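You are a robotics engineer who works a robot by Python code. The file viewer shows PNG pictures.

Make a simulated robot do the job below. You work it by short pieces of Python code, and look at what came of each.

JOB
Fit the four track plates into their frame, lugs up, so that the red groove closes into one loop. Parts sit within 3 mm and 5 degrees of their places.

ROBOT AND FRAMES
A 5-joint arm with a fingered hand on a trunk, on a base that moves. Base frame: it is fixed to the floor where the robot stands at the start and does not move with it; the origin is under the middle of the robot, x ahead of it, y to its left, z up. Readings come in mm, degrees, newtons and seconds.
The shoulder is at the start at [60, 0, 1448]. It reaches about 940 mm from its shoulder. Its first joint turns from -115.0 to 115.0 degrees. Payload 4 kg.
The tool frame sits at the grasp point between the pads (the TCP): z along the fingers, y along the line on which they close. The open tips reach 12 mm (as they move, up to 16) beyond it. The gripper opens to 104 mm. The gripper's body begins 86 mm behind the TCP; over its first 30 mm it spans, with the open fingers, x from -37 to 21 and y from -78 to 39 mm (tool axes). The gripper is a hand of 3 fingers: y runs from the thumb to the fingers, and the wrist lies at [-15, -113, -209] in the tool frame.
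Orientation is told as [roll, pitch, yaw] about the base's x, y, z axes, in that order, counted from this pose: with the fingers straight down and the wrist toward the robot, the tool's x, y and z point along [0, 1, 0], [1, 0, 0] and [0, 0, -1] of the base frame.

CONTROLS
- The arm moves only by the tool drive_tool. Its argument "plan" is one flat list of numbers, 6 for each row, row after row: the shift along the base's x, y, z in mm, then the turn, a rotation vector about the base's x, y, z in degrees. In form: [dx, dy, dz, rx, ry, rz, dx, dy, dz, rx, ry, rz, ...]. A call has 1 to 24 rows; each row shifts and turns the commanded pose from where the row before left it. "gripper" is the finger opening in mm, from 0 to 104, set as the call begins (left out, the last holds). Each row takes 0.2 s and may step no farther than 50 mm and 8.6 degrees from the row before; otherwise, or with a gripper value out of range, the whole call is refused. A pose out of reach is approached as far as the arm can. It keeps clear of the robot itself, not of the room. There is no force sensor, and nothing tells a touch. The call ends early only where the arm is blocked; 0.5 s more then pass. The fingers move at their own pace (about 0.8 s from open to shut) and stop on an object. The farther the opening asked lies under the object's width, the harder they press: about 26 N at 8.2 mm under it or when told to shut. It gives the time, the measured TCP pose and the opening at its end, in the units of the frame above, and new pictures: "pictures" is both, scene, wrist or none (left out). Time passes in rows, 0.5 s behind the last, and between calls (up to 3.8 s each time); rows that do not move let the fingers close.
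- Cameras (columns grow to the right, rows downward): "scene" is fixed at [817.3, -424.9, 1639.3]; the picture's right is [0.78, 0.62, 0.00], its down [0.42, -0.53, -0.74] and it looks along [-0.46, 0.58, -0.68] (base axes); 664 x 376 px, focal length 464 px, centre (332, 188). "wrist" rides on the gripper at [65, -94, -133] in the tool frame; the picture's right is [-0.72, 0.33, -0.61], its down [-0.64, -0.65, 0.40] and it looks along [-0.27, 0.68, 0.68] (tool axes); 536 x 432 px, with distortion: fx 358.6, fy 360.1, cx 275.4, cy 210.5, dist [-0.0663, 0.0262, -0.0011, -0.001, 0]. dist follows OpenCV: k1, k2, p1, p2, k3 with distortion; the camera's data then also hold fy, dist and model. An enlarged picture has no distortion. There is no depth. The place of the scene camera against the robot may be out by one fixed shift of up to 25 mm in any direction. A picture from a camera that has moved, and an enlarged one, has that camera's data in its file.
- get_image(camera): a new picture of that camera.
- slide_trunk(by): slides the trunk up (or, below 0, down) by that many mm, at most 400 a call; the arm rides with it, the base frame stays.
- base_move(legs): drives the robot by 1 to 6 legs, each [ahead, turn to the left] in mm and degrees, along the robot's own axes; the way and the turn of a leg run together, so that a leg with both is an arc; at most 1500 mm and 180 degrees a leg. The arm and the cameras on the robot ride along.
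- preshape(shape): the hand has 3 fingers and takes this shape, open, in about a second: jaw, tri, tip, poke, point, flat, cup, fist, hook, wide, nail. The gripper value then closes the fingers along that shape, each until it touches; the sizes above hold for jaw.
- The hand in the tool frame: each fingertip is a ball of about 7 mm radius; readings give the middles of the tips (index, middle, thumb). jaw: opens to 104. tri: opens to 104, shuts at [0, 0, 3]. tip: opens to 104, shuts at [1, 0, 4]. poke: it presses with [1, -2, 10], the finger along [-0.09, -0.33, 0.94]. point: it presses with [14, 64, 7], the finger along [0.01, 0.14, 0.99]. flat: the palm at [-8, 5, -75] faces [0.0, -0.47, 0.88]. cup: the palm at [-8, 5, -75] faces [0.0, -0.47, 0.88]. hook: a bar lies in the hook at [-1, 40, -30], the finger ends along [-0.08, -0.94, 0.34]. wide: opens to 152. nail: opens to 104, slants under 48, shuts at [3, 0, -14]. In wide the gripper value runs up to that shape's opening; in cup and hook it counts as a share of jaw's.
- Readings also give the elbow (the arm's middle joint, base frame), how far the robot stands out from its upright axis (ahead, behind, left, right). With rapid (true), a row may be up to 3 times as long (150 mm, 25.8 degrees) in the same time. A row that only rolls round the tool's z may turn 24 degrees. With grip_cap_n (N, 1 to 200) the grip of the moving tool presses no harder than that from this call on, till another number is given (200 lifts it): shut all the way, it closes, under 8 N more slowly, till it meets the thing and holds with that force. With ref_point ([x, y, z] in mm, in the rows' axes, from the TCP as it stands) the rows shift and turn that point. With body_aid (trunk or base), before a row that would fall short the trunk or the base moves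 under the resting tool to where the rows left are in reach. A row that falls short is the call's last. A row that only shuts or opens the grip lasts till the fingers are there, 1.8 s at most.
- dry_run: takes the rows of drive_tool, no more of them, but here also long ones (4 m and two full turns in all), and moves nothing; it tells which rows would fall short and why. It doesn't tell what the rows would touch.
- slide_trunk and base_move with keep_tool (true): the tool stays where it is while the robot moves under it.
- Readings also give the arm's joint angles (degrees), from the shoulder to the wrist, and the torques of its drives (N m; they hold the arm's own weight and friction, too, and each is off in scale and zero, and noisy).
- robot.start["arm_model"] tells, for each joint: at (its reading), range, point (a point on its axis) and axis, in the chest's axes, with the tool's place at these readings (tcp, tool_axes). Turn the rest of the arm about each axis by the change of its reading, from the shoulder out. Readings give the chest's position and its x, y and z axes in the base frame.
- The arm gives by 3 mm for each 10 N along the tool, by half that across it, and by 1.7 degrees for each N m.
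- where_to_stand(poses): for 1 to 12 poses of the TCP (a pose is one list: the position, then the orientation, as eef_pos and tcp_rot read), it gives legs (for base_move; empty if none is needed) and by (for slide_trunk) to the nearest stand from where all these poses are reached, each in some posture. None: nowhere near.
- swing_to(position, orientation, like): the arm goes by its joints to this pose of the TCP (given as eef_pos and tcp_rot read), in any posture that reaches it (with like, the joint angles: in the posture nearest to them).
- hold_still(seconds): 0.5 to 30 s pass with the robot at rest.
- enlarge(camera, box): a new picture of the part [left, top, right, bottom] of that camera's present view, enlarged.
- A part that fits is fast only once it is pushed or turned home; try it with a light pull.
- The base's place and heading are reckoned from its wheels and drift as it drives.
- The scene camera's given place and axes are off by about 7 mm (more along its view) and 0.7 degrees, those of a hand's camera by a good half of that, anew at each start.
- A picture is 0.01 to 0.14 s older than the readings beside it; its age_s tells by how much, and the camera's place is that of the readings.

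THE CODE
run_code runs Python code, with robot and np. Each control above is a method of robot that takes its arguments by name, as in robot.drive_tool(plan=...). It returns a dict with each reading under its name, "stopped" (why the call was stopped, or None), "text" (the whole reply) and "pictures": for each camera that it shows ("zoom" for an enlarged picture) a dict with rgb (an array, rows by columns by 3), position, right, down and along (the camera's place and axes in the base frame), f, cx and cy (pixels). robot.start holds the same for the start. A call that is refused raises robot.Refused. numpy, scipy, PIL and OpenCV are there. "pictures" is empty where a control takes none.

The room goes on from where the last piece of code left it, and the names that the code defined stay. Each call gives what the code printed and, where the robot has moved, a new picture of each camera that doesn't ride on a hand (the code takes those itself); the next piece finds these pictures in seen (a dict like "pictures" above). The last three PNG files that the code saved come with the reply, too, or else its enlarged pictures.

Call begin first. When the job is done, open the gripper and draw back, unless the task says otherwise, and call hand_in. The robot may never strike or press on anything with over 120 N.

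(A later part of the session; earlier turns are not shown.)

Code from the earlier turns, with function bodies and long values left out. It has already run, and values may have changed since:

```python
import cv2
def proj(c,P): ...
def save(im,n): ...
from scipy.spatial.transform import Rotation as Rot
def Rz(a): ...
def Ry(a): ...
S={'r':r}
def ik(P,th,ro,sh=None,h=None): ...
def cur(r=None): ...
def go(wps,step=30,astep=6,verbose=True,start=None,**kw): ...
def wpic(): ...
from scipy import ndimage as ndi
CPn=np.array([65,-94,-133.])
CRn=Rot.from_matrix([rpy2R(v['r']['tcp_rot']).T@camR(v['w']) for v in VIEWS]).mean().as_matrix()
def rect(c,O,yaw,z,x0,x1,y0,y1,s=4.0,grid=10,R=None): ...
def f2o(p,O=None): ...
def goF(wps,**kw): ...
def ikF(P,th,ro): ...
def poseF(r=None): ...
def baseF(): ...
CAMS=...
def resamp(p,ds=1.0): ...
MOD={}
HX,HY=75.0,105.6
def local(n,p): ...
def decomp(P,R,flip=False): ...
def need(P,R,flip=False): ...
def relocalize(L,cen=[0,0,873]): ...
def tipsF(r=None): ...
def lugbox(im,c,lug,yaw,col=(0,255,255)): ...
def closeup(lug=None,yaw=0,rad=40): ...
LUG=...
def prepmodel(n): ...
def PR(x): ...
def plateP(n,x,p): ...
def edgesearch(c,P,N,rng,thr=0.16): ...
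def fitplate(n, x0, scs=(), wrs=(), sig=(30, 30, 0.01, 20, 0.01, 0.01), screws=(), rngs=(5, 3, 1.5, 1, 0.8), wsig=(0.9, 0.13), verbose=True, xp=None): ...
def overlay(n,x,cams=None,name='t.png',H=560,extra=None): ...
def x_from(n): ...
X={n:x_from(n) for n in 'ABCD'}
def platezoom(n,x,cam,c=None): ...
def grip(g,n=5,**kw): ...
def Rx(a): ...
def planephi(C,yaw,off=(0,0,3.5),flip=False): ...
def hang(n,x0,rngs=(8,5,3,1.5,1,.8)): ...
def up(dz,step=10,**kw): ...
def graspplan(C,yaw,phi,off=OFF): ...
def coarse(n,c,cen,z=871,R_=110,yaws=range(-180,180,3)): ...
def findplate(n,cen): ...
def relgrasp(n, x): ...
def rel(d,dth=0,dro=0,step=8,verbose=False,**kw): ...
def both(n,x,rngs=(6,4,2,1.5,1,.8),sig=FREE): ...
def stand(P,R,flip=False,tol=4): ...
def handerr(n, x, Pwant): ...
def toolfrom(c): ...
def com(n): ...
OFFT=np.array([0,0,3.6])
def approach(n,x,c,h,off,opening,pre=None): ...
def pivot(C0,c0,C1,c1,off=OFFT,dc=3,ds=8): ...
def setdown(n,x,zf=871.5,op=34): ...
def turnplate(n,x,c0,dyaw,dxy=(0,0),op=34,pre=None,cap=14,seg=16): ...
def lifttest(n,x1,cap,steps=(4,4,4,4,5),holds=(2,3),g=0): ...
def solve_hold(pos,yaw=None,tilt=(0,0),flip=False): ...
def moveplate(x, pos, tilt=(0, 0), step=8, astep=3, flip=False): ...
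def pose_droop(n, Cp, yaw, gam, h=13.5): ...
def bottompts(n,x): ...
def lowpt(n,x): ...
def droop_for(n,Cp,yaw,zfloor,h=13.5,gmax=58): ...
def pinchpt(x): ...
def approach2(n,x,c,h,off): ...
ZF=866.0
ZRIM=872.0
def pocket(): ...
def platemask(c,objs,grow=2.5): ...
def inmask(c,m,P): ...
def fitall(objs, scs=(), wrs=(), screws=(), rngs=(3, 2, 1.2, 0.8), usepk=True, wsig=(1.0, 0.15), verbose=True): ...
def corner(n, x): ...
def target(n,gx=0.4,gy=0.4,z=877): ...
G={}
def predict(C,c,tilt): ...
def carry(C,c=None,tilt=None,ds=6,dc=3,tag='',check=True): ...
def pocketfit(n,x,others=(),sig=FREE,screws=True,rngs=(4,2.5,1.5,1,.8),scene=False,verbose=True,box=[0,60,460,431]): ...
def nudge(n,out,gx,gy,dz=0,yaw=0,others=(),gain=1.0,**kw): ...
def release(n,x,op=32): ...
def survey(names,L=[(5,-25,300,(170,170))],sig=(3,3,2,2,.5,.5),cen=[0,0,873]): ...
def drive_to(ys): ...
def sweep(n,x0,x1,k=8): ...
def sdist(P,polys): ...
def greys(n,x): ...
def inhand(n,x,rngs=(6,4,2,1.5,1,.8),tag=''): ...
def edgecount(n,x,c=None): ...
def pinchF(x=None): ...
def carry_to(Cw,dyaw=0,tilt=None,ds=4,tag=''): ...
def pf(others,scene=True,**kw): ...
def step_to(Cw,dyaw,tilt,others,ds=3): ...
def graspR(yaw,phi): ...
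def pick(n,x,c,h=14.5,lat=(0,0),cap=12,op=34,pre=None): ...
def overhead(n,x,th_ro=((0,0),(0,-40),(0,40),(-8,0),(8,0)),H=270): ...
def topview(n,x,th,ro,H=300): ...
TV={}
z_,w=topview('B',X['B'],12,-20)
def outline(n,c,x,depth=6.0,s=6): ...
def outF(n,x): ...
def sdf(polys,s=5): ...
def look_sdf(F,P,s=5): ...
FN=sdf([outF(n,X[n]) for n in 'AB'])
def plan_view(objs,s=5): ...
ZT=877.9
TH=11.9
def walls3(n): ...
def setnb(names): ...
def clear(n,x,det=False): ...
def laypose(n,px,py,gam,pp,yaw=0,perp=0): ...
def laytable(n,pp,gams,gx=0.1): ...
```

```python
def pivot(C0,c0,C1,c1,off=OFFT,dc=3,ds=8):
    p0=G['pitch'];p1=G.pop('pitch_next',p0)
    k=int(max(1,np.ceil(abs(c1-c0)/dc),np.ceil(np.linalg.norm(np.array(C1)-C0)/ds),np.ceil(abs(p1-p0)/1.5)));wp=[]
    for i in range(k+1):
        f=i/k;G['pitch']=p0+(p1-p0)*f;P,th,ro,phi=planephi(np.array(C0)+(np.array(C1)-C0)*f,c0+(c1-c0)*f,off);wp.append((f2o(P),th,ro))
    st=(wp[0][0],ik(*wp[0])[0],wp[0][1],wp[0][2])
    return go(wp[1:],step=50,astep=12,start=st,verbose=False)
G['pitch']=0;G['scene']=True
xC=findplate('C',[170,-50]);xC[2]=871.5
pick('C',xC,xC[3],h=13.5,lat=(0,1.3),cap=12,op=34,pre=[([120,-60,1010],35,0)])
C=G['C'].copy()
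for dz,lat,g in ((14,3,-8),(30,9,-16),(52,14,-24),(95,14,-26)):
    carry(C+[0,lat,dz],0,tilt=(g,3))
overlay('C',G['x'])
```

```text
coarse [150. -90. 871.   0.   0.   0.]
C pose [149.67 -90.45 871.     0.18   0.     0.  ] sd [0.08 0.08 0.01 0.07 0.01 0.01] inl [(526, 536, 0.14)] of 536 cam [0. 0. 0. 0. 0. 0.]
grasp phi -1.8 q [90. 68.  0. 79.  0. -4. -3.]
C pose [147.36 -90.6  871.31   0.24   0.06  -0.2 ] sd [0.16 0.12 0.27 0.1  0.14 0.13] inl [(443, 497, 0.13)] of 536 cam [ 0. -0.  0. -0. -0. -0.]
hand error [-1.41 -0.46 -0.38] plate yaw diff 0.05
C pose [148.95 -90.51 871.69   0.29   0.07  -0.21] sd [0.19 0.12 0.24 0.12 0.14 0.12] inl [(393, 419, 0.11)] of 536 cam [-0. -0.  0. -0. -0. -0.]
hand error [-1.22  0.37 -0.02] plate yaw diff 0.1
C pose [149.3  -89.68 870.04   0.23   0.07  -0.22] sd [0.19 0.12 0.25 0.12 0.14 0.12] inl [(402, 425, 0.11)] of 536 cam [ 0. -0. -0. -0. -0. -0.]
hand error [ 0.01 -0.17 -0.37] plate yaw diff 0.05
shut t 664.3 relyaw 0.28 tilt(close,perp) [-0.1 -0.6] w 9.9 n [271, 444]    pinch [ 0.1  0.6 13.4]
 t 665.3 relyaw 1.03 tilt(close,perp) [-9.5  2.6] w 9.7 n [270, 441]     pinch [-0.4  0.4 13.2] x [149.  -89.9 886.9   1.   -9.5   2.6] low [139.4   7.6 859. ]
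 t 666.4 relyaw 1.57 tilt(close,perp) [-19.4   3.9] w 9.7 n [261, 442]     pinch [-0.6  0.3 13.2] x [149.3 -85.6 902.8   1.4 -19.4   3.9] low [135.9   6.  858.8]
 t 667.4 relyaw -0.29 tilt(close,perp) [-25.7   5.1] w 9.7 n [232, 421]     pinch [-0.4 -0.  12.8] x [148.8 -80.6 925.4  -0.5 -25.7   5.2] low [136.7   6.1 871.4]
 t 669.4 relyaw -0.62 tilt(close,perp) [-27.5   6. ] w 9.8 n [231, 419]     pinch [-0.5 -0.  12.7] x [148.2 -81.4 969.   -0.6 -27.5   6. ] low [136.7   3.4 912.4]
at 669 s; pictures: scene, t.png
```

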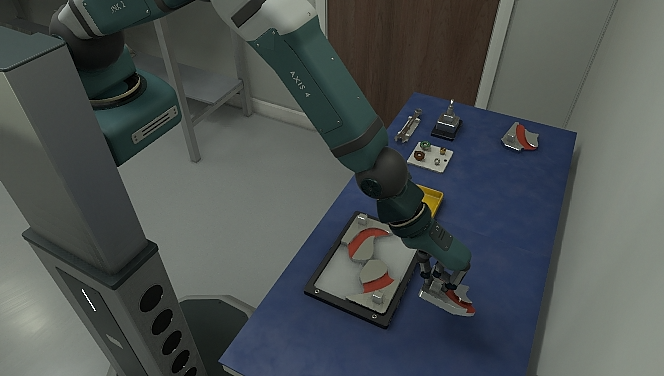

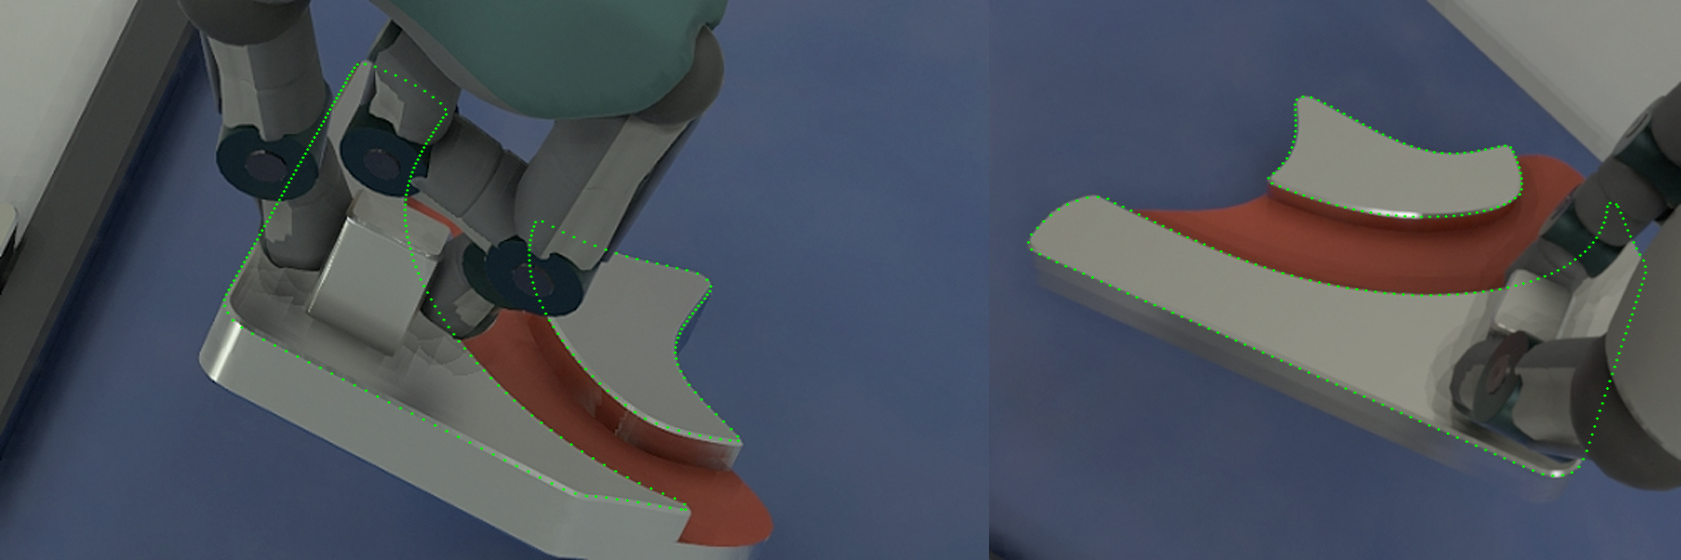

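```python
def axis(x):
    yw,pt,g=Rot.from_matrix(PR(x)).as_euler('ZYX',degrees=True);return np.array([yw,pt,g])
def from_axis(Cp,yw,pt,g,pp):
    R=Rz(yw)@Ry(pt)@Rx(g);n=R[:,2];ax=np.cross([0,0,1],n);s_=np.linalg.norm(ax);t=ax/s_*np.degrees(np.arctan2(s_,n[2])) if s_>1e-9 else np.zeros(3)
    Y=Rot.from_rotvec(t,degrees=True).as_matrix().T@R;return np.r_[np.array(Cp)-R@pp,np.degrees(np.arctan2(Y[1,0],Y[0,0])),t[:2]]
def mv(Cw,dyaw=0,dpitch=0,g=None,others=None,ds=3,rel_=False):
    # move the pinch to Cw (measured frame), turn and pitch the hand; then measure
    n=G['n'];a=axis(G['x']);d=np.array(Cw,float) if rel_ else np.array(Cw)-pinchF();Cp=pinchF()+d
    G['pitch_next']=G['pitch']+dpitch;pivot(G['C'],G['c'],G['C']+d,G['c']+dyaw,ds=ds,dc=1.5);G['C']=G['C']+d;G['c']+=dyaw
    if S['r']['stopped']: print('STOPPED')
    xp=from_axis(Cp,a[0]+dyaw,a[1]+dpitch,a[2] if g is None else g,G['pp'])
    x=inhand(n,xp,rngs=(10,8,6,4,2,1.5,1,.8));print()
    G['x']=x
    if others is not None:
        out=pf(others,verbose=False);x=G['x']
        print('  others',{m:corner(m,out[m]).tolist() for m in others},'inl',S['inl'])
    else: G['pp']=pinchpt(x)
    print('  yaw,pitch,droop',axis(x).round(2),'pinch',pinchF().round(1),'pp',G['pp'],'low',lowpt(n,x).round(1),'clear',clear(n,x,True));return x
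a=axis(G['x']);print(a)
mv(pinchF(),-a[0],-a[1])
z=pinchF()[2]
mv([50,-76,z],ds=12);mv([-54.3,-76,z],ds=12,others=['A','B'])
a=axis(G['x']);mv([-54.0,-76,950],-a[0],-a[1],ds=6,others=['A','B']);overlay('C',G['x'],H=430)
```

```text
[ -1.9495475    5.45918322 -27.69370001]
 t 670.4 relyaw 3.62 tilt(close,perp) [-29.9  -2. ] w 8.1 n [208, 428] 
  yaw,pitch,droop [  5.45  -0.08 -30.01] pinch [148.2 -76.1 980.4] pp [-0.8 -0.9 13.4] low [128.9  -1.4 907.1] clear (array([9., 9., 9.]), array([211., -54., 955.]))
 t 672.6 relyaw -3.04 tilt(close,perp) [-32.5   1.6] w 8.5 n [165, 306] 
  yaw,pitch,droop [ -1.23  -0.07 -32.54] pinch [ 50.7 -74.5 979.6] pp [ 0.1 -2.5 11.6] low [ 39.4   1.  903.7] clear (array([9., 9., 9.]), array([115., -59., 954.]))
 t 674.7 relyaw -1.43 tilt(close,perp) [-33.7   1.4] w 8.6 n [127, 339] 
  gaps/yaw [1.18 7.46 0.41]
  pinchF [-53.8 -75.9 980.7] pp [-0.1 -1.5 12.1] low [-65.8  -3.2 903.8]
  others {'A': [-0.14, 0.29, 0.31], 'B': [0.25, 0.26, 0.12]} inl {'C': 690, 'A': 519, 'B': 591}
  yaw,pitch,droop [  0.2    0.69 -33.58] pinch [-53.8 -75.9 980.7] pp [-0.1 -1.5 12.1] low [-65.8  -3.2 903.8] clear (array([9., 9., 9.]), array([ 10., -60., 954.]))
 t 676.3 relyaw -2.52 tilt(close,perp) [-35.1   1.8] w 8.6 n [166, 338] 
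  gaps/yaw [1.64 7.28 0.15]
  pinchF [-53.6 -76.  949.1] pp [-0.4 -1.7 12.6] low [-66.4  -3.8 871.1]
  others {'A': [-0.13, 0.38, 0.27], 'B': [0.22, 0.24, 0.09]} inl {'C': 683, 'A': 559, 'B': 642}
  yaw,pitch,droop [  0.11   0.13 -33.91] pinch [-53.6 -76.  949.1] pp [-0.4 -1.7 12.6] low [-66.4  -3.8 871.1] clear (array([9. , 4.1, 9. ]), array([ 11., -60., 922.]))
at 676 s; pictures: scene, t.png
```

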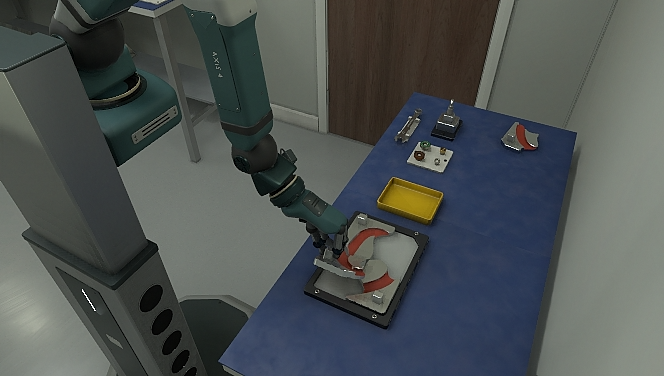

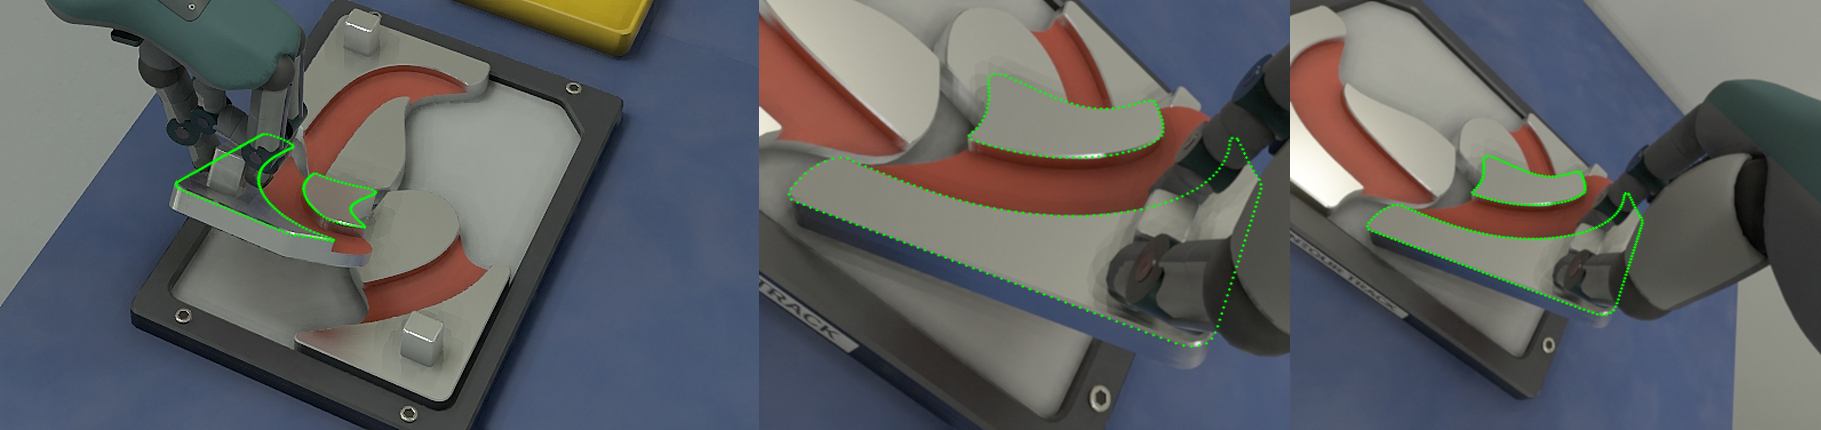

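```python
tb=laytable('C',G['pp'],(13,10,8,6,4,2,0))
mv([-54.2,-78,934],g=-26,others=['A','B'],ds=4)
mv([-54.4,-81,922],g=-18,others=['A','B'],ds=4)
mv([-54.6,-83,913],g=-13,others=['A','B'],ds=3);overlay('C',G['x'],H=430)
```

```text
gam 13 pinch y -122.2 z 913.1 clear [2.8 0.1 9. ] y range (np.float64(-122.2), np.float64(-80.2)) low [-68. -27. 866.]
gam 10 pinch y -122.2 z 908.1 clear [1.6 0.1 9. ] y range (np.float64(-122.2), np.float64(-82.0)) low [-68. -25. 866.]
gam 8 pinch y -83.5 z 904.7 clear [0.6 0.1 9. ] y range (np.float64(-87.7), np.float64(-83.0)) low [-68.  16. 866.]
gam 6 pinch y -84.5 z 901.2 clear [0.6 0.1 9. ] y range (np.float64(-85.2), np.float64(-84.0)) low [-68.  16. 866.]
gam 4 pinch y -85.5 z 897.7 clear [0.5 0.1 9. ] y range (np.float64(-86.2), np.float64(-85.0)) low [-68.  16. 866.]
gam 2 pinch y -86.2 z 894.1 clear [0.3 0.1 0.1] y range (np.float64(-86.4), np.float64(-86.0)) low [-68.  16. 866.]
gam 0 pinch y -87.0 z 890.5 clear [0.3 0.1 0.2] y range (np.float64(-87.2), np.float64(-86.7)) low [-66.  16. 866.]
 t 677.6 relyaw -2.09 tilt(close,perp) [-27.3   1.9] w 8.6 n [217, 365] 
  gaps/yaw [-0.37  5.32 -0.39]
  pinchF [-55.1 -78.9 934.7] pp [-0.2 -2.3 12.7] low [-65.9   2.7 865.7]
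  others {'A': [-0.22, 0.36, 0.13], 'B': [0.14, 0.25, 0.11]} inl {'C': 785, 'A': 587, 'B': 623}
  yaw,pitch,droop [ -0.57   0.76 -27.03] pinch [-55.1 -78.9 934.7] pp [-0.2 -2.3 12.7] low [-65.9   2.7 865.7] clear (array([-0.7, -0.3,  9. ]), array([ -3., -22., 877.]))
 t 678.9 relyaw -1.63 tilt(close,perp) [-18.5   2. ] w 8.7 n [217, 388] 
  gaps/yaw [1.25 4.5  0.22]
  pinchF [-53.7 -79.8 921.8] pp [-0.3 -2.1 13.5] low [-64.7  10.8 865.4]
  others {'A': [-0.16, 0.45, 0.07], 'B': [0.18, -0.06, 0.04]} inl {'C': 816, 'A': 563, 'B': 541}
  yaw,pitch,droop [ -0.01   1.42 -18.28] pinch [-53.7 -79.8 921.8] pp [-0.3 -2.1 13.5] low [-64.7  10.8 865.4] clear (array([-0.2,  0.1,  9. ]), array([ -3., -22., 875.]))
 t 680.1 relyaw -2.02 tilt(close,perp) [-12.1   2.9] w 8.7 n [286, 353] 
  gaps/yaw [-0.44  2.39 -0.51]
  pinchF [-54.9 -82.9 912.6] pp [-0.2 -2.1 13.9] low [-64.8  13.1 865.6]
  others {'A': [-0.17, 0.45, 0.07], 'B': [0.15, -0.15, 0.05]} inl {'C': 807, 'A': 584, 'B': 519}
  yaw,pitch,droop [ -0.69   1.67 -12.26] pinch [-54.9 -82.9 912.6] pp [-0.2 -2.1 13.9] low [-64.8  13.1 865.6] clear (array([ 0.6, -0.3,  9. ]), array([ -4., -22., 877.]))
at 680 s; pictures: scene, t.png
```

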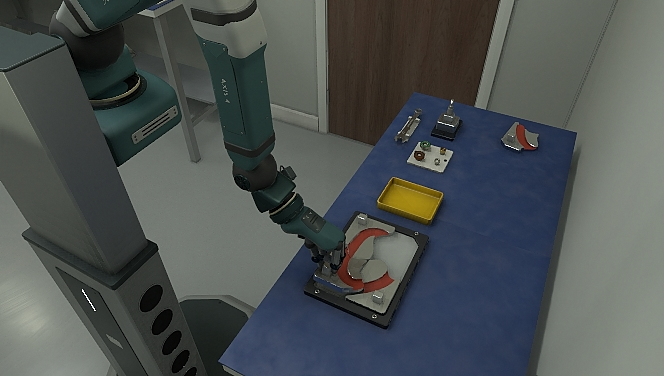

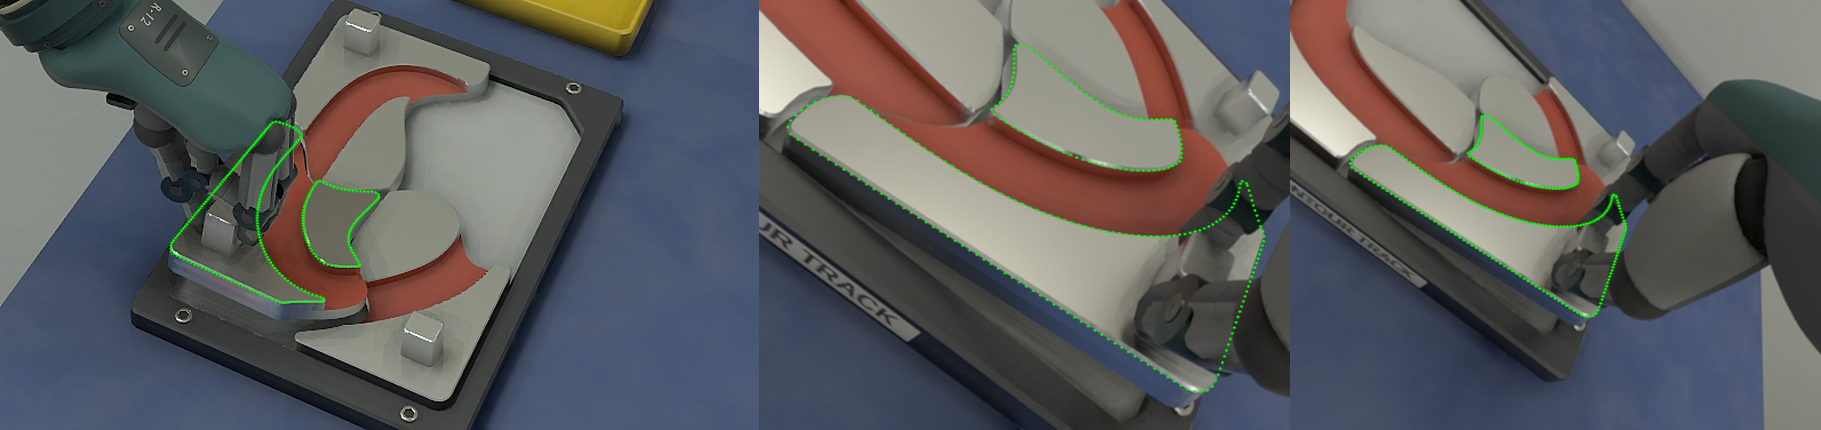

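```python
mv([-54.9,-84.6,905.5],0.5,-1.5,g=-8,others=['A','B'],ds=2.5)
mv([-54.9,-85.8,900],0,0,g=-4.7,others=['A','B'],ds=2);overlay('C',G['x'],H=430)
```

```text
t 681.1 relyaw -2.17 tilt(close,perp) [-7.7  1.3] w 8.7 n [333, 371] 
  gaps/yaw [0.34 1.37 0.05]
  pinchF [-54.7 -84.1 905.9] pp [-0.4 -1.8 14.6] low [-64.8  14.8 865.9]
  others {'A': [-0.18, 0.41, 0.05], 'B': [0.23, -0.41, -0.05]} inl {'C': 857, 'A': 585, 'B': 549}
  yaw,pitch,droop [ 0.    0.8  -7.71] pinch [-54.7 -84.1 905.9] pp [-0.4 -1.8 14.6] low [-64.8  14.8 865.9] clear (array([ 0.6, -0.1,  9. ]), array([ -4., -22., 876.]))
 t 682.4 relyaw -2.46 tilt(close,perp) [-4.   0.3] w 8.9 n [377, 372] 
  gaps/yaw [-0.84  0.6  -0.45]
  pinchF [-55.1 -85.5 899.8] pp [ 0.4 -1.4 15.1] low [-68.6  15.7 866. ]
  others {'A': [-0.22, 0.51, 0.1], 'B': [0.4, -0.61, -0.2]} inl {'C': 905, 'A': 589, 'B': 553}
  yaw,pitch,droop [-0.45 -0.17 -3.77] pinch [-55.1 -85.5 899.8] pp [ 0.4 -1.4 15.1] low [-68.6  15.7 866. ] clear (array([ 0.4, -0.4,  9. ]), array([  8., -91., 873.]))
at 682 s; pictures: scene, t.png
```

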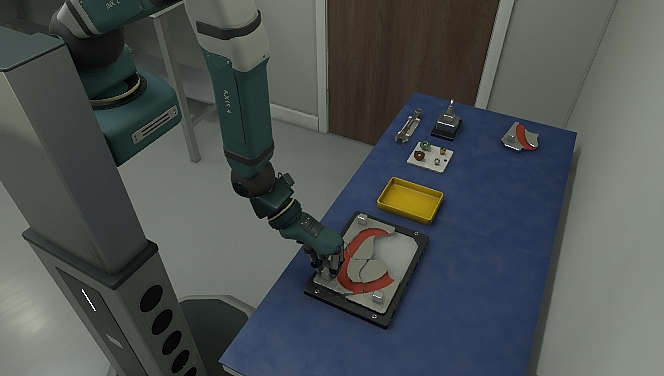

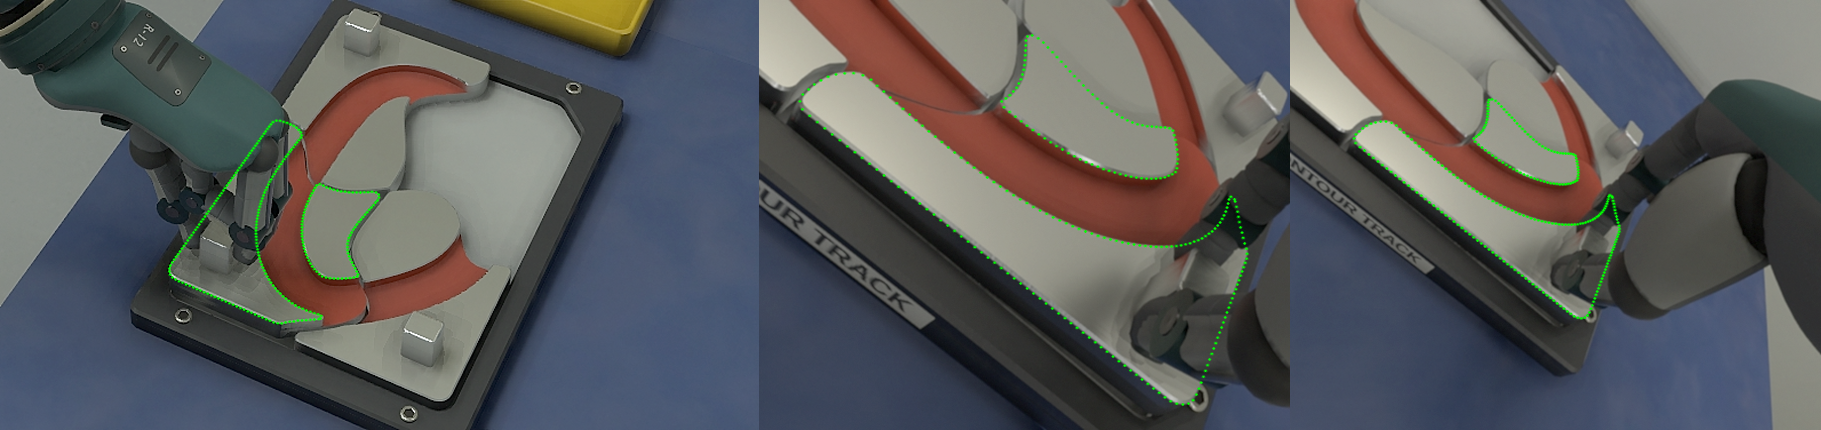

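```python
import inspect
x=mv([-54.4,-86.0,896],g=-2,others=['A','B'],ds=2)
print(corner('C',x))
overlay('C',x,H=430)
```

```text
t 683.0 relyaw -1.92 tilt(close,perp) [-1.8 -0.1] w 8.9 n [362, 405] 
  gaps/yaw [0.22 0.13 0.19]
  pinchF [-54.2 -86.4 896.2] pp [ 0.5 -1.5 15.2] low [-68.9  16.  866.3]
  others {'A': [-0.28, 0.36, 0.1], 'B': [0.26, -0.45, -0.08]} inl {'C': 920, 'A': 595, 'B': 535}
  yaw,pitch,droop [ 0.19 -0.11 -1.58] pinch [-54.2 -86.4 896.2] pp [ 0.5 -1.5 15.2] low [-68.9  16.  866.3] clear (array([ 0.3, -0.2, -0.1]), array([ 17., -66., 871.]))
[0.22 0.13 0.19]
at 683 s; pictures: scene, t.png
```

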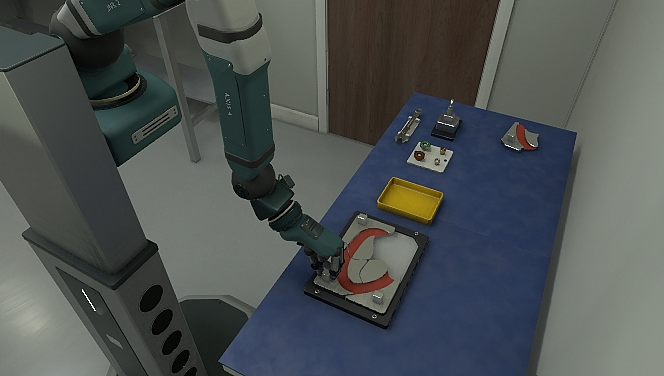

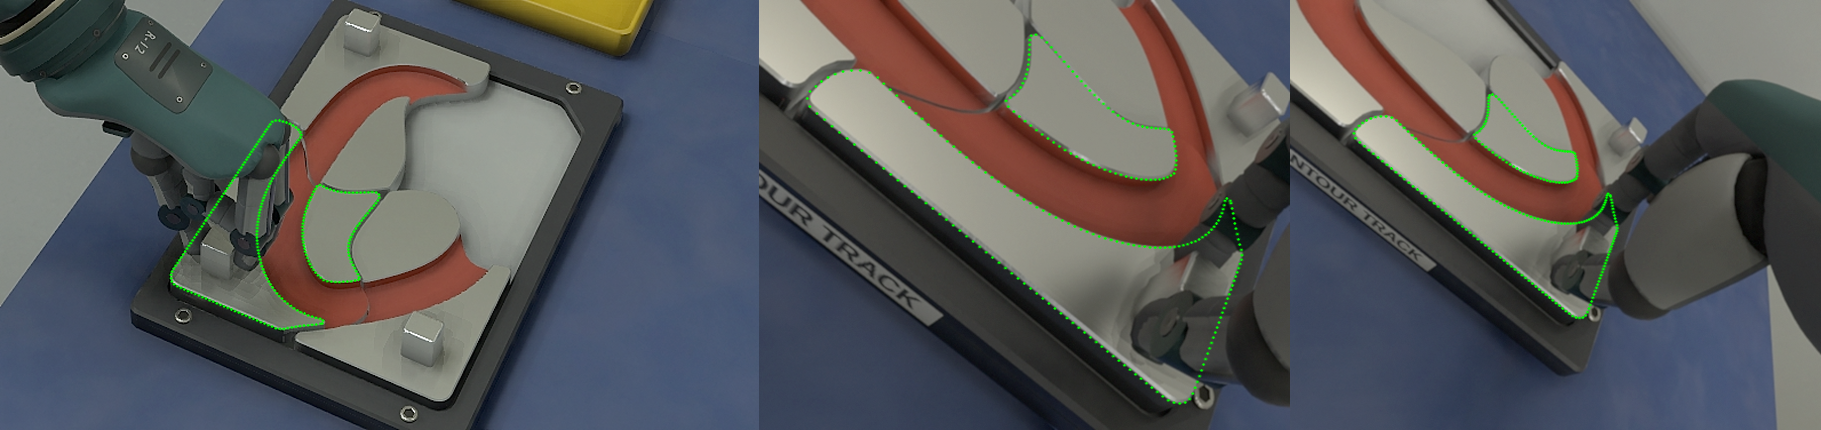

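```python
x=mv([-54.3,-86.4,892.9],g=0,others=['A','B'],ds=2)
print(corner('C',x),x.round(2))
overlay('C',x,H=430)
```

```text
t 683.5 relyaw -1.77 tilt(close,perp) [ 0.  -0.4] w 8.9 n [362, 426] 
  gaps/yaw [0.3  0.57 0.3 ]
  pinchF [-54.1 -86.  893.2] pp [ 0.6 -1.1 15.2] low [ -72.4 -102.8  865.9]
  others {'A': [-0.19, 0.55, 0.02], 'B': [0.5, -0.43, -0.24]} inl {'C': 957, 'A': 759, 'B': 591}
  yaw,pitch,droop [ 0.3  -0.34  0.28] pinch [-54.1 -86.  893.2] pp [ 0.6 -1.1 15.2] low [ -72.4 -102.8  865.9] clear (array([-0.5, -0.3,  0.7]), array([ 13., -61., 867.]))
[0.3  0.57 0.3 ] [-54.61 -84.83 877.98   0.3    0.29  -0.34]
at 683 s; pictures: scene, t.png
```

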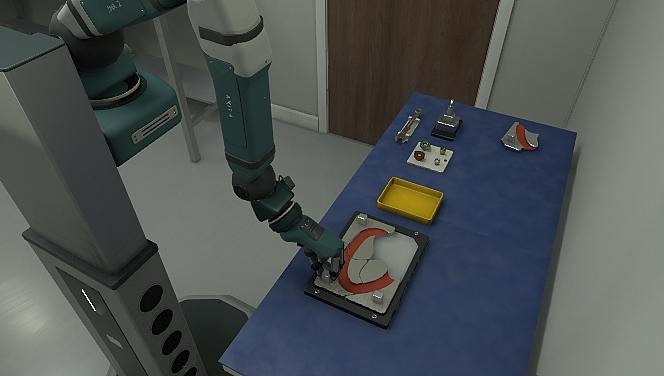

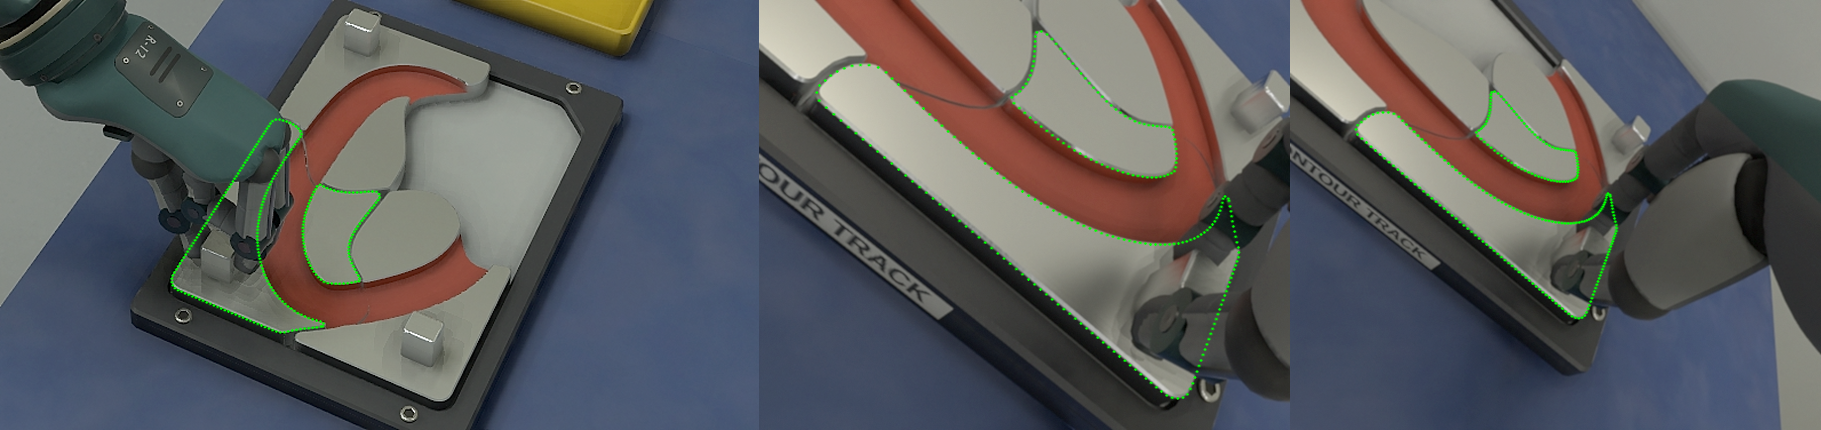

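```python
x=mv([-0.3,-0.9,0],g=0,others=['A','B'],ds=2,rel_=True)
x=release('C',G['x']);G['pitch']=0;G['pitch_next']=0
X['C']=np.r_[x[:2],877.9,x[3],0,0]
rel([0,0,60],step=20)
out=survey(['A','B','C'])
print({k:v.round(2) for k,v in out.items()})
```

```text
t 683.9 relyaw -2.15 tilt(close,perp) [ 0.  -0.5] w 8.9 n [366, 437] 
  gaps/yaw [-0.08  0.05  0.09]
  pinchF [-54.3 -87.  893.2] pp [ 0.7 -1.5 15.3] low [ -73.3 -102.5  865.8]
  others {'A': [-0.21, 0.62, 0.01], 'B': [0.37, -0.31, -0.14]} inl {'C': 968, 'A': 796, 'B': 580}
  yaw,pitch,droop [ 0.09 -0.4   0.27] pinch [-54.3 -87.  893.2] pp [ 0.7 -1.5 15.3] low [ -73.3 -102.5  865.8] clear (array([ 0.4, -0.3,  0.1]), array([ 16., -66., 867.]))
released t 686.1 relyaw -2.11 tilt(close,perp) [-0.  -0.4] w 32.0 n [329, 416]   A [ 52.93 -83.26 878.41  -0.01  -0.35  -0.11] sd [0.11 0.1  0.26 0.08 0.27 0.23] inl [347, 386, 131, 267]
  B [-54.98  84.77 878.92   0.16  -0.99  -0.11] sd [0.07 0.1  0.22 0.05 0.2  0.21] inl [496, 71, 463, 110]
  C [-54.67 -85.44 878.52   0.33  -0.71   0.35] sd [0.08 0.11 0.28 0.05 0.26 0.32] inl [490, 222, 103, 485]
  cam [ 2.35 -1.61  0.84  0.11  0.11  0.09] pocket inl [21, 0, 21] screws 4
    A gaps/yaw [-0.03  0.33 -0.01]
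    B gaps/yaw [-0.03  0.59  0.16]
    C gaps/yaw [ 0.25 -0.05  0.33]
{'A': array([ 52.93, -83.26, 878.41,  -0.01,  -0.35,  -0.11]), 'B': array([-54.98,  84.77, 878.92,   0.16,  -0.99,  -0.11]), 'C': array([-54.67, -85.44, 878.52,   0.33,  -0.71,   0.35])}
at 692 s; pictures: scene, 1563_zoom.png, 1564_zoom.png, 1565_zoom.png
```

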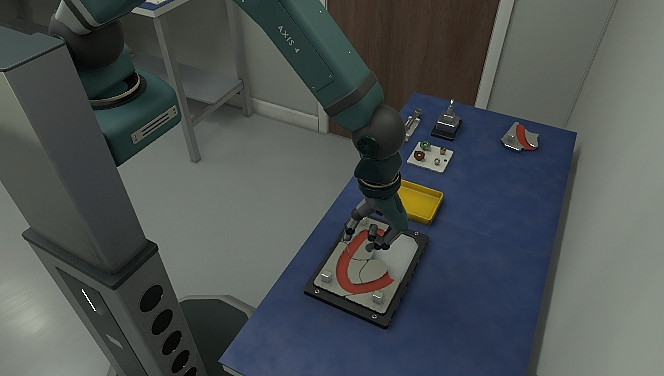

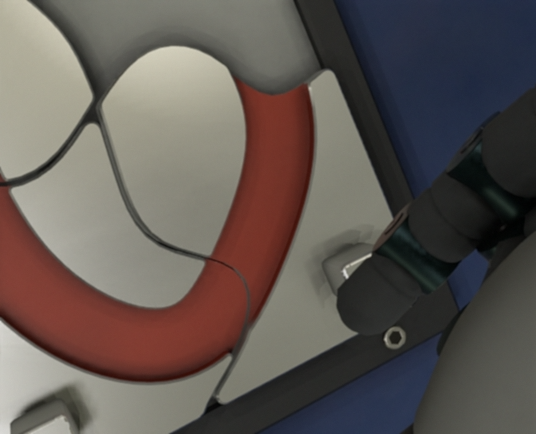

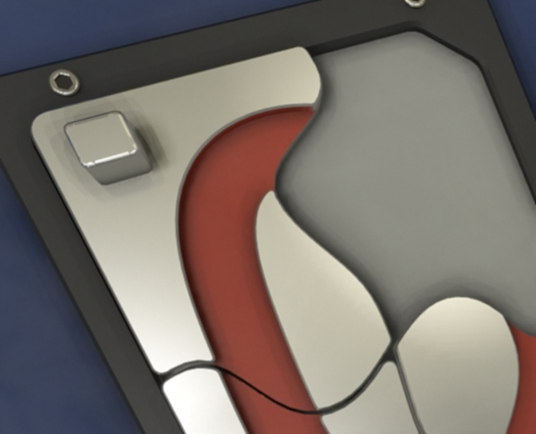

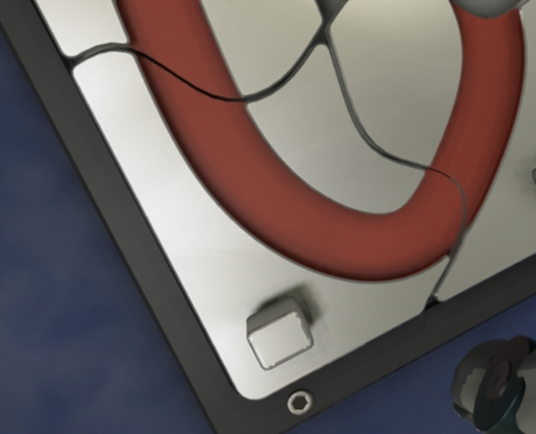

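```python
X['A']=np.array([52.9,-83.26,877.9,0.0,0,0]);X['B']=np.array([-54.9,85.2,877.9,0.1,0,0]);X['C']=np.array([-54.7,-85.4,877.9,0.3,0,0])
print(baseF(),OFFT,LUG)
```

```text
(array([-521.02616531, -136.88625405, 1280.6       ]), np.float64(88.03929576391755), array([-518.97332136,  -76.9213824 , 1280.6       ])) [0.  0.  3.6] {'A': array([-22.1,  22. ,  20. ]), 'B': array([ 20. , -20.3,  20. ]), 'C': array([20.2, 20.1, 20. ]), 'D': array([-21.8, -26.8,  20. ])}
at 692 s; pictures: none, as the robot has not moved
```

```python
print('tcp',poseF()[0].round(1),cur()[1:], S['r']['elbow'] if 'elbow' in S['r'] else S['r'].keys())
xd=findplate('D',[172,548]);print(xd)
z=robot.enlarge(camera='scene',box=[380,80,590,200])['pictures']['zoom']['rgb']
o=MOD['D']['out'];print(o.min(0),o.max(0),com('D'))
save(np.hstack([cv2.resize(z,(760,430)),cv2.resize(plan_view([('A',X['A']),('B',X['B']),('C',X['C']),('D',target('D'))]),(582,430))]),'t.png')
```

```text
tcp [   1.7  -71.2 1011.4] (4.900000000000006, -25.0) [279.3, -59.9, 1483.9]
coarse [173. 547. 871. 171.   0.   0.]
D pose [171.96 548.15 871.   169.87  -0.    -0.  ] sd [0.05 0.08 0.01 0.06 0.01 0.01] inl [(510, 513, 0.03)] of 513 cam [0. 0. 0. 0. 0. 0.]
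[171.95781835 548.15020788 871.00002979 169.87148918  -0.00082164  -0.00044673]
[ -89.38273565 -123.52492701] [ 0.01788052 -0.44780653] (array([-14.55972903, -26.02142413]), np.float64(215.12655))
at 692 s; pictures: t.png
```

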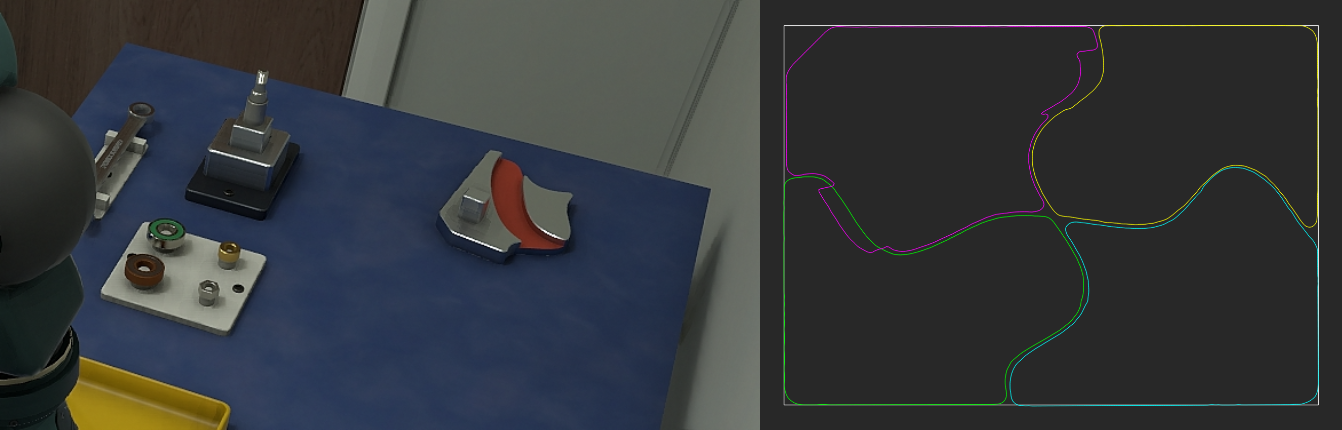

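```python
rel([60,0,50],step=25)
print(poseF()[0].round(1))
drive_to(400)
G['scene']=False
for c in (-10,-25,0,20,40):
    C=X['D'][:3]+[0,0,14]
    try:
        P,th,ro,phi=planephi(C,c,OFFT);print(c,round(phi,1),round(th,1),round(ro,1),ikF(P,th,ro)[1].round(),ikF(P,th,ro)[2])
    except Exception as e: print(c,e)
wp=overhead('D',X['D'],((0,0),(0,-25),(5,-25),(0,40),(10,0),(15,0)),300);print(wp)
```

```text
[  63.   -71.3 1061.1]
base [array([-504.7,  341.2, 1280.4]), np.float64(88.1), array([-502.8,  401.2, 1280.4])]
-10 15.8 39.8 25.1 [78. 70.  0. 76.  0. -6. 25.] True
-25 30.8 46.7 44.7 [ 79.  70.   0.  82.   0. -20.  45.] True
0 7.9 37.7 13.0 [78. 70.  0. 74.  0. -2. 13.] True
20 -6.4 37.5 -10.5 [ 76.  71.   0.  72.   0.  -0. -11.] True
40 -22.5 42.5 -34.6 [ 75.  70.   0.  77.   0.  -9. -35.] True
D 0 0 [ 198.  512. 1008.] [165. 184.] False
D 0 -25 [ 226.  521. 1008.] [165. 184.] False
D 5 -25 [ 240.  523. 1011.] [133. 198.] False
D 0 40 [ 155.  525. 1008.] [165. 184.] True
(array([ 154.88910613,  525.07954243, 1008.21027965]), 0, 40)
at 696 s; pictures: scene
```

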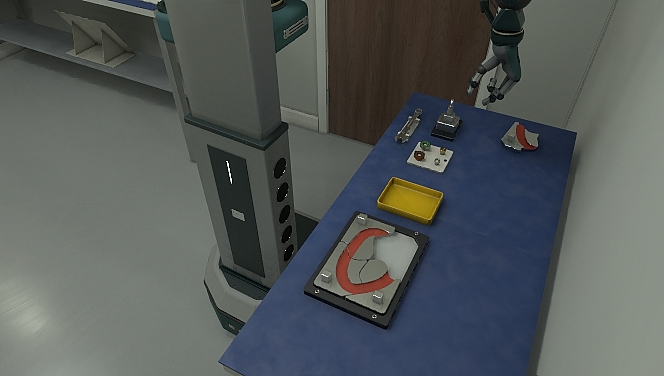

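```python
goF([(wp[0]+[0,0,30],wp[1],wp[2]),wp],verbose=False);w=wpic();zD=platezoom('D',X['D'],'wrist',w)
xw=fitplate('D',X['D'],[],[zD],sig=(10,10,1,5,.15,.15),wsig=(0.01,0.01),rngs=(10,8,6,4,2,1.5,1,.8))
print(xw.round(2))
overlay('D',xw,H=430)
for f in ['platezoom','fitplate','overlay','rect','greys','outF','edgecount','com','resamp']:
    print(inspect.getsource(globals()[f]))
print({k:(np.shape(v) if not isinstance(v,list) else [np.shape(a) for a in v]) for k,v in MOD['D'].items()})
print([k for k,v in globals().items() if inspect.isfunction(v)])
```

```text
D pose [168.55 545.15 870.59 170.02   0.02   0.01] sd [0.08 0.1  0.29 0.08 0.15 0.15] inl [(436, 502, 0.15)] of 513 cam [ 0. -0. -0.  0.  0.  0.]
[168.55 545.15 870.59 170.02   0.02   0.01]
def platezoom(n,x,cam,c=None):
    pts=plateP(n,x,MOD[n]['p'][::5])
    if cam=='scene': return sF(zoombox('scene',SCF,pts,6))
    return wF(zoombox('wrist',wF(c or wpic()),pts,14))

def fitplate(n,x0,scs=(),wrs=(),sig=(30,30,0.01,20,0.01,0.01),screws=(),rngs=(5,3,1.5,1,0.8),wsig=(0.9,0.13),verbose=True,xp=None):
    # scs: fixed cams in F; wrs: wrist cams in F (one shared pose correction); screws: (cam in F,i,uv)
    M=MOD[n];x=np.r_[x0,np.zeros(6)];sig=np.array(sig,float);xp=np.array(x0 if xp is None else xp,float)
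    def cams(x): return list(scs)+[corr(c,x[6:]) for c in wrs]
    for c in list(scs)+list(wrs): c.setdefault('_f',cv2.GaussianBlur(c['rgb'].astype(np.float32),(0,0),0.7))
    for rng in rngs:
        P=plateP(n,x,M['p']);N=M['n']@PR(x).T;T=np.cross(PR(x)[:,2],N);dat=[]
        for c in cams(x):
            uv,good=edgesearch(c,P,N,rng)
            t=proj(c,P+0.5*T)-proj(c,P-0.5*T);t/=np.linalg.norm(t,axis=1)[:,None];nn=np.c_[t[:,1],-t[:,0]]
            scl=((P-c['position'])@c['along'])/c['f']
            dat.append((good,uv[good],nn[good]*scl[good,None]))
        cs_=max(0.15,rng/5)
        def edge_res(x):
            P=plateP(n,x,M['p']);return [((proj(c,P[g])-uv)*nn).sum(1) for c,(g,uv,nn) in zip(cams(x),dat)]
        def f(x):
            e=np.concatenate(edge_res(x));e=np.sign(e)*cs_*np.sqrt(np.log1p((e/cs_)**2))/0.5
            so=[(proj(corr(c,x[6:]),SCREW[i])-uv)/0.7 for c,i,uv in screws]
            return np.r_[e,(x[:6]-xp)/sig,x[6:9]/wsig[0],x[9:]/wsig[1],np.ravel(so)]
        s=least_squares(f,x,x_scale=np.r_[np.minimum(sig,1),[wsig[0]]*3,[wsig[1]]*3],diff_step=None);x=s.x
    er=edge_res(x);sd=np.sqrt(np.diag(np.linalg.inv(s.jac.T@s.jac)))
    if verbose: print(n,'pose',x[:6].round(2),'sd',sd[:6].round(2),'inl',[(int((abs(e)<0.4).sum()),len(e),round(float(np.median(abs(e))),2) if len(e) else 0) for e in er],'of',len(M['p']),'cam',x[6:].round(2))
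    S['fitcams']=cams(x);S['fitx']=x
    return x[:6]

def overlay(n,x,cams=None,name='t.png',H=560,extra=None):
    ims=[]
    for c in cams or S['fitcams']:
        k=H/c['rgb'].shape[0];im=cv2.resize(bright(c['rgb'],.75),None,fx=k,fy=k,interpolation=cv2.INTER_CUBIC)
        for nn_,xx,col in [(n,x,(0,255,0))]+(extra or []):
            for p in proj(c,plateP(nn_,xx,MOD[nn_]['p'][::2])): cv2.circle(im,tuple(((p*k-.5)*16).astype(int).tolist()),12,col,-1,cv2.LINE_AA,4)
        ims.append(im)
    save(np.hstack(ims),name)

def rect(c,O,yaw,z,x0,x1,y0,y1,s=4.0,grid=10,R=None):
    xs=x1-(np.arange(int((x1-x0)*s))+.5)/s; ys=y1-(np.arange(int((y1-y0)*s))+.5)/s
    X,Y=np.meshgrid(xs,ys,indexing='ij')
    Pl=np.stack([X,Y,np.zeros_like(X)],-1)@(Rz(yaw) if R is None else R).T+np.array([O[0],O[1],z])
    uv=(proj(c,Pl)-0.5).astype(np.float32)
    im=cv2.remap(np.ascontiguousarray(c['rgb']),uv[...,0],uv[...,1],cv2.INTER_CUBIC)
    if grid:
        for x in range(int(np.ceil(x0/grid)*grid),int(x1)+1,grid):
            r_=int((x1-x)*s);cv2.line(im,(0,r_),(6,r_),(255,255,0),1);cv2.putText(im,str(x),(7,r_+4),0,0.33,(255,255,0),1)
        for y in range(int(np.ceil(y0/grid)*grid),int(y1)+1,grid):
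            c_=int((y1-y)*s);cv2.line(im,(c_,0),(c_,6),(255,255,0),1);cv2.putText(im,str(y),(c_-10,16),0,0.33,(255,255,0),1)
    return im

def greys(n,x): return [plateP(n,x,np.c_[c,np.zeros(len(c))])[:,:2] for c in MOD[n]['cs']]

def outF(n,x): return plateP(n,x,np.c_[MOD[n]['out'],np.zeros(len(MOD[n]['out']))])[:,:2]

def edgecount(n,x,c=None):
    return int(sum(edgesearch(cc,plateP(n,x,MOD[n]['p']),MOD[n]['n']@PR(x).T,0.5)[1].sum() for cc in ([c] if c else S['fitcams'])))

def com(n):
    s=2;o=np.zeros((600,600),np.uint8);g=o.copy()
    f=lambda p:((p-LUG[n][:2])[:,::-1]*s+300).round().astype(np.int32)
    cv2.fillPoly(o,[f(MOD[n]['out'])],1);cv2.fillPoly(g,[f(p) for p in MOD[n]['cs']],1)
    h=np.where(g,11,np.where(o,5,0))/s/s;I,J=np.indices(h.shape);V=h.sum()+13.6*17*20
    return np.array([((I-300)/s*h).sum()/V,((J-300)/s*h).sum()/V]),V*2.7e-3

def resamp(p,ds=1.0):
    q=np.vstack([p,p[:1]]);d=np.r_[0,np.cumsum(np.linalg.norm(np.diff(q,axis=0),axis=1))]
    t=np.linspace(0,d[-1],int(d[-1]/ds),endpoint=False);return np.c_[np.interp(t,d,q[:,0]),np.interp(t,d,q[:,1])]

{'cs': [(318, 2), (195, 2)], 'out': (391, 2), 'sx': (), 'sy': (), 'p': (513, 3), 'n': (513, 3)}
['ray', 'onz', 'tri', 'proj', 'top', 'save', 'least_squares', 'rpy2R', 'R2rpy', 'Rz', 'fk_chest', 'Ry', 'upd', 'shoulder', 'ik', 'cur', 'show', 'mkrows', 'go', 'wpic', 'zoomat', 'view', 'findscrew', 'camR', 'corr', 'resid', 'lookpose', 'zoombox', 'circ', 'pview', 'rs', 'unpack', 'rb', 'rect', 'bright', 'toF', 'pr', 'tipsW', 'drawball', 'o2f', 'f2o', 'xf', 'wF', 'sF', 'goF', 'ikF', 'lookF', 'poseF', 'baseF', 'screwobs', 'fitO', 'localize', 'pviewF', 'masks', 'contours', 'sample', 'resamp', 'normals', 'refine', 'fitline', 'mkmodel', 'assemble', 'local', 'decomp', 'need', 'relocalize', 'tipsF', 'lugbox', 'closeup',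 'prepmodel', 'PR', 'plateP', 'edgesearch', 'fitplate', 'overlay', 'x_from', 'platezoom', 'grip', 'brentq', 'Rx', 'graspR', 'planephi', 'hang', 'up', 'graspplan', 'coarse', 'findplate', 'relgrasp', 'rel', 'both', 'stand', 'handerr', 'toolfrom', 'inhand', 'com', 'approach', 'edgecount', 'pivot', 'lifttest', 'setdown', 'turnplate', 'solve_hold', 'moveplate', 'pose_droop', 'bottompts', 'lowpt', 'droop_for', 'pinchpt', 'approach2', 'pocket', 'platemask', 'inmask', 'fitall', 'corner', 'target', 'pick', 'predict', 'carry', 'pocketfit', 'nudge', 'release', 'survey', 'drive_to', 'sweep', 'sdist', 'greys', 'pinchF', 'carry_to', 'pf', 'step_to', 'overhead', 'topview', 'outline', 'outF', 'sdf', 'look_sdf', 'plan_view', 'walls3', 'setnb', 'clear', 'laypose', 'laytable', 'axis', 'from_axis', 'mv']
at 699 s; pictures: scene, t.png
```

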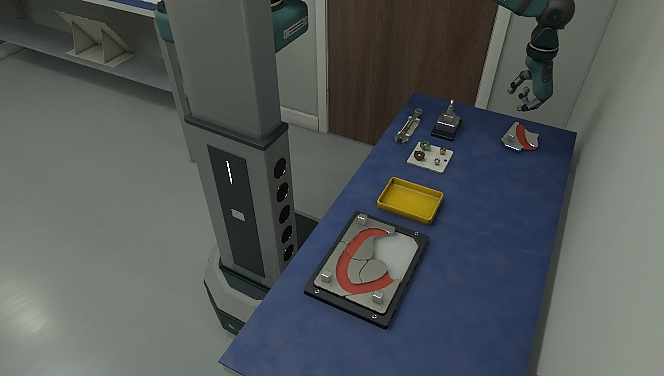

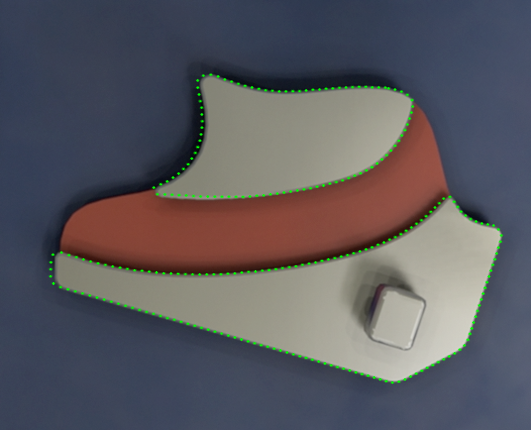

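```python
o=plateP('D',xw,np.zeros(3))
im=rect(zD,o,xw[3],xw[2],-100,10,-135,10,7,10)
save(im,'t.png')
```

```text
at 699 s; pictures: t.png
```

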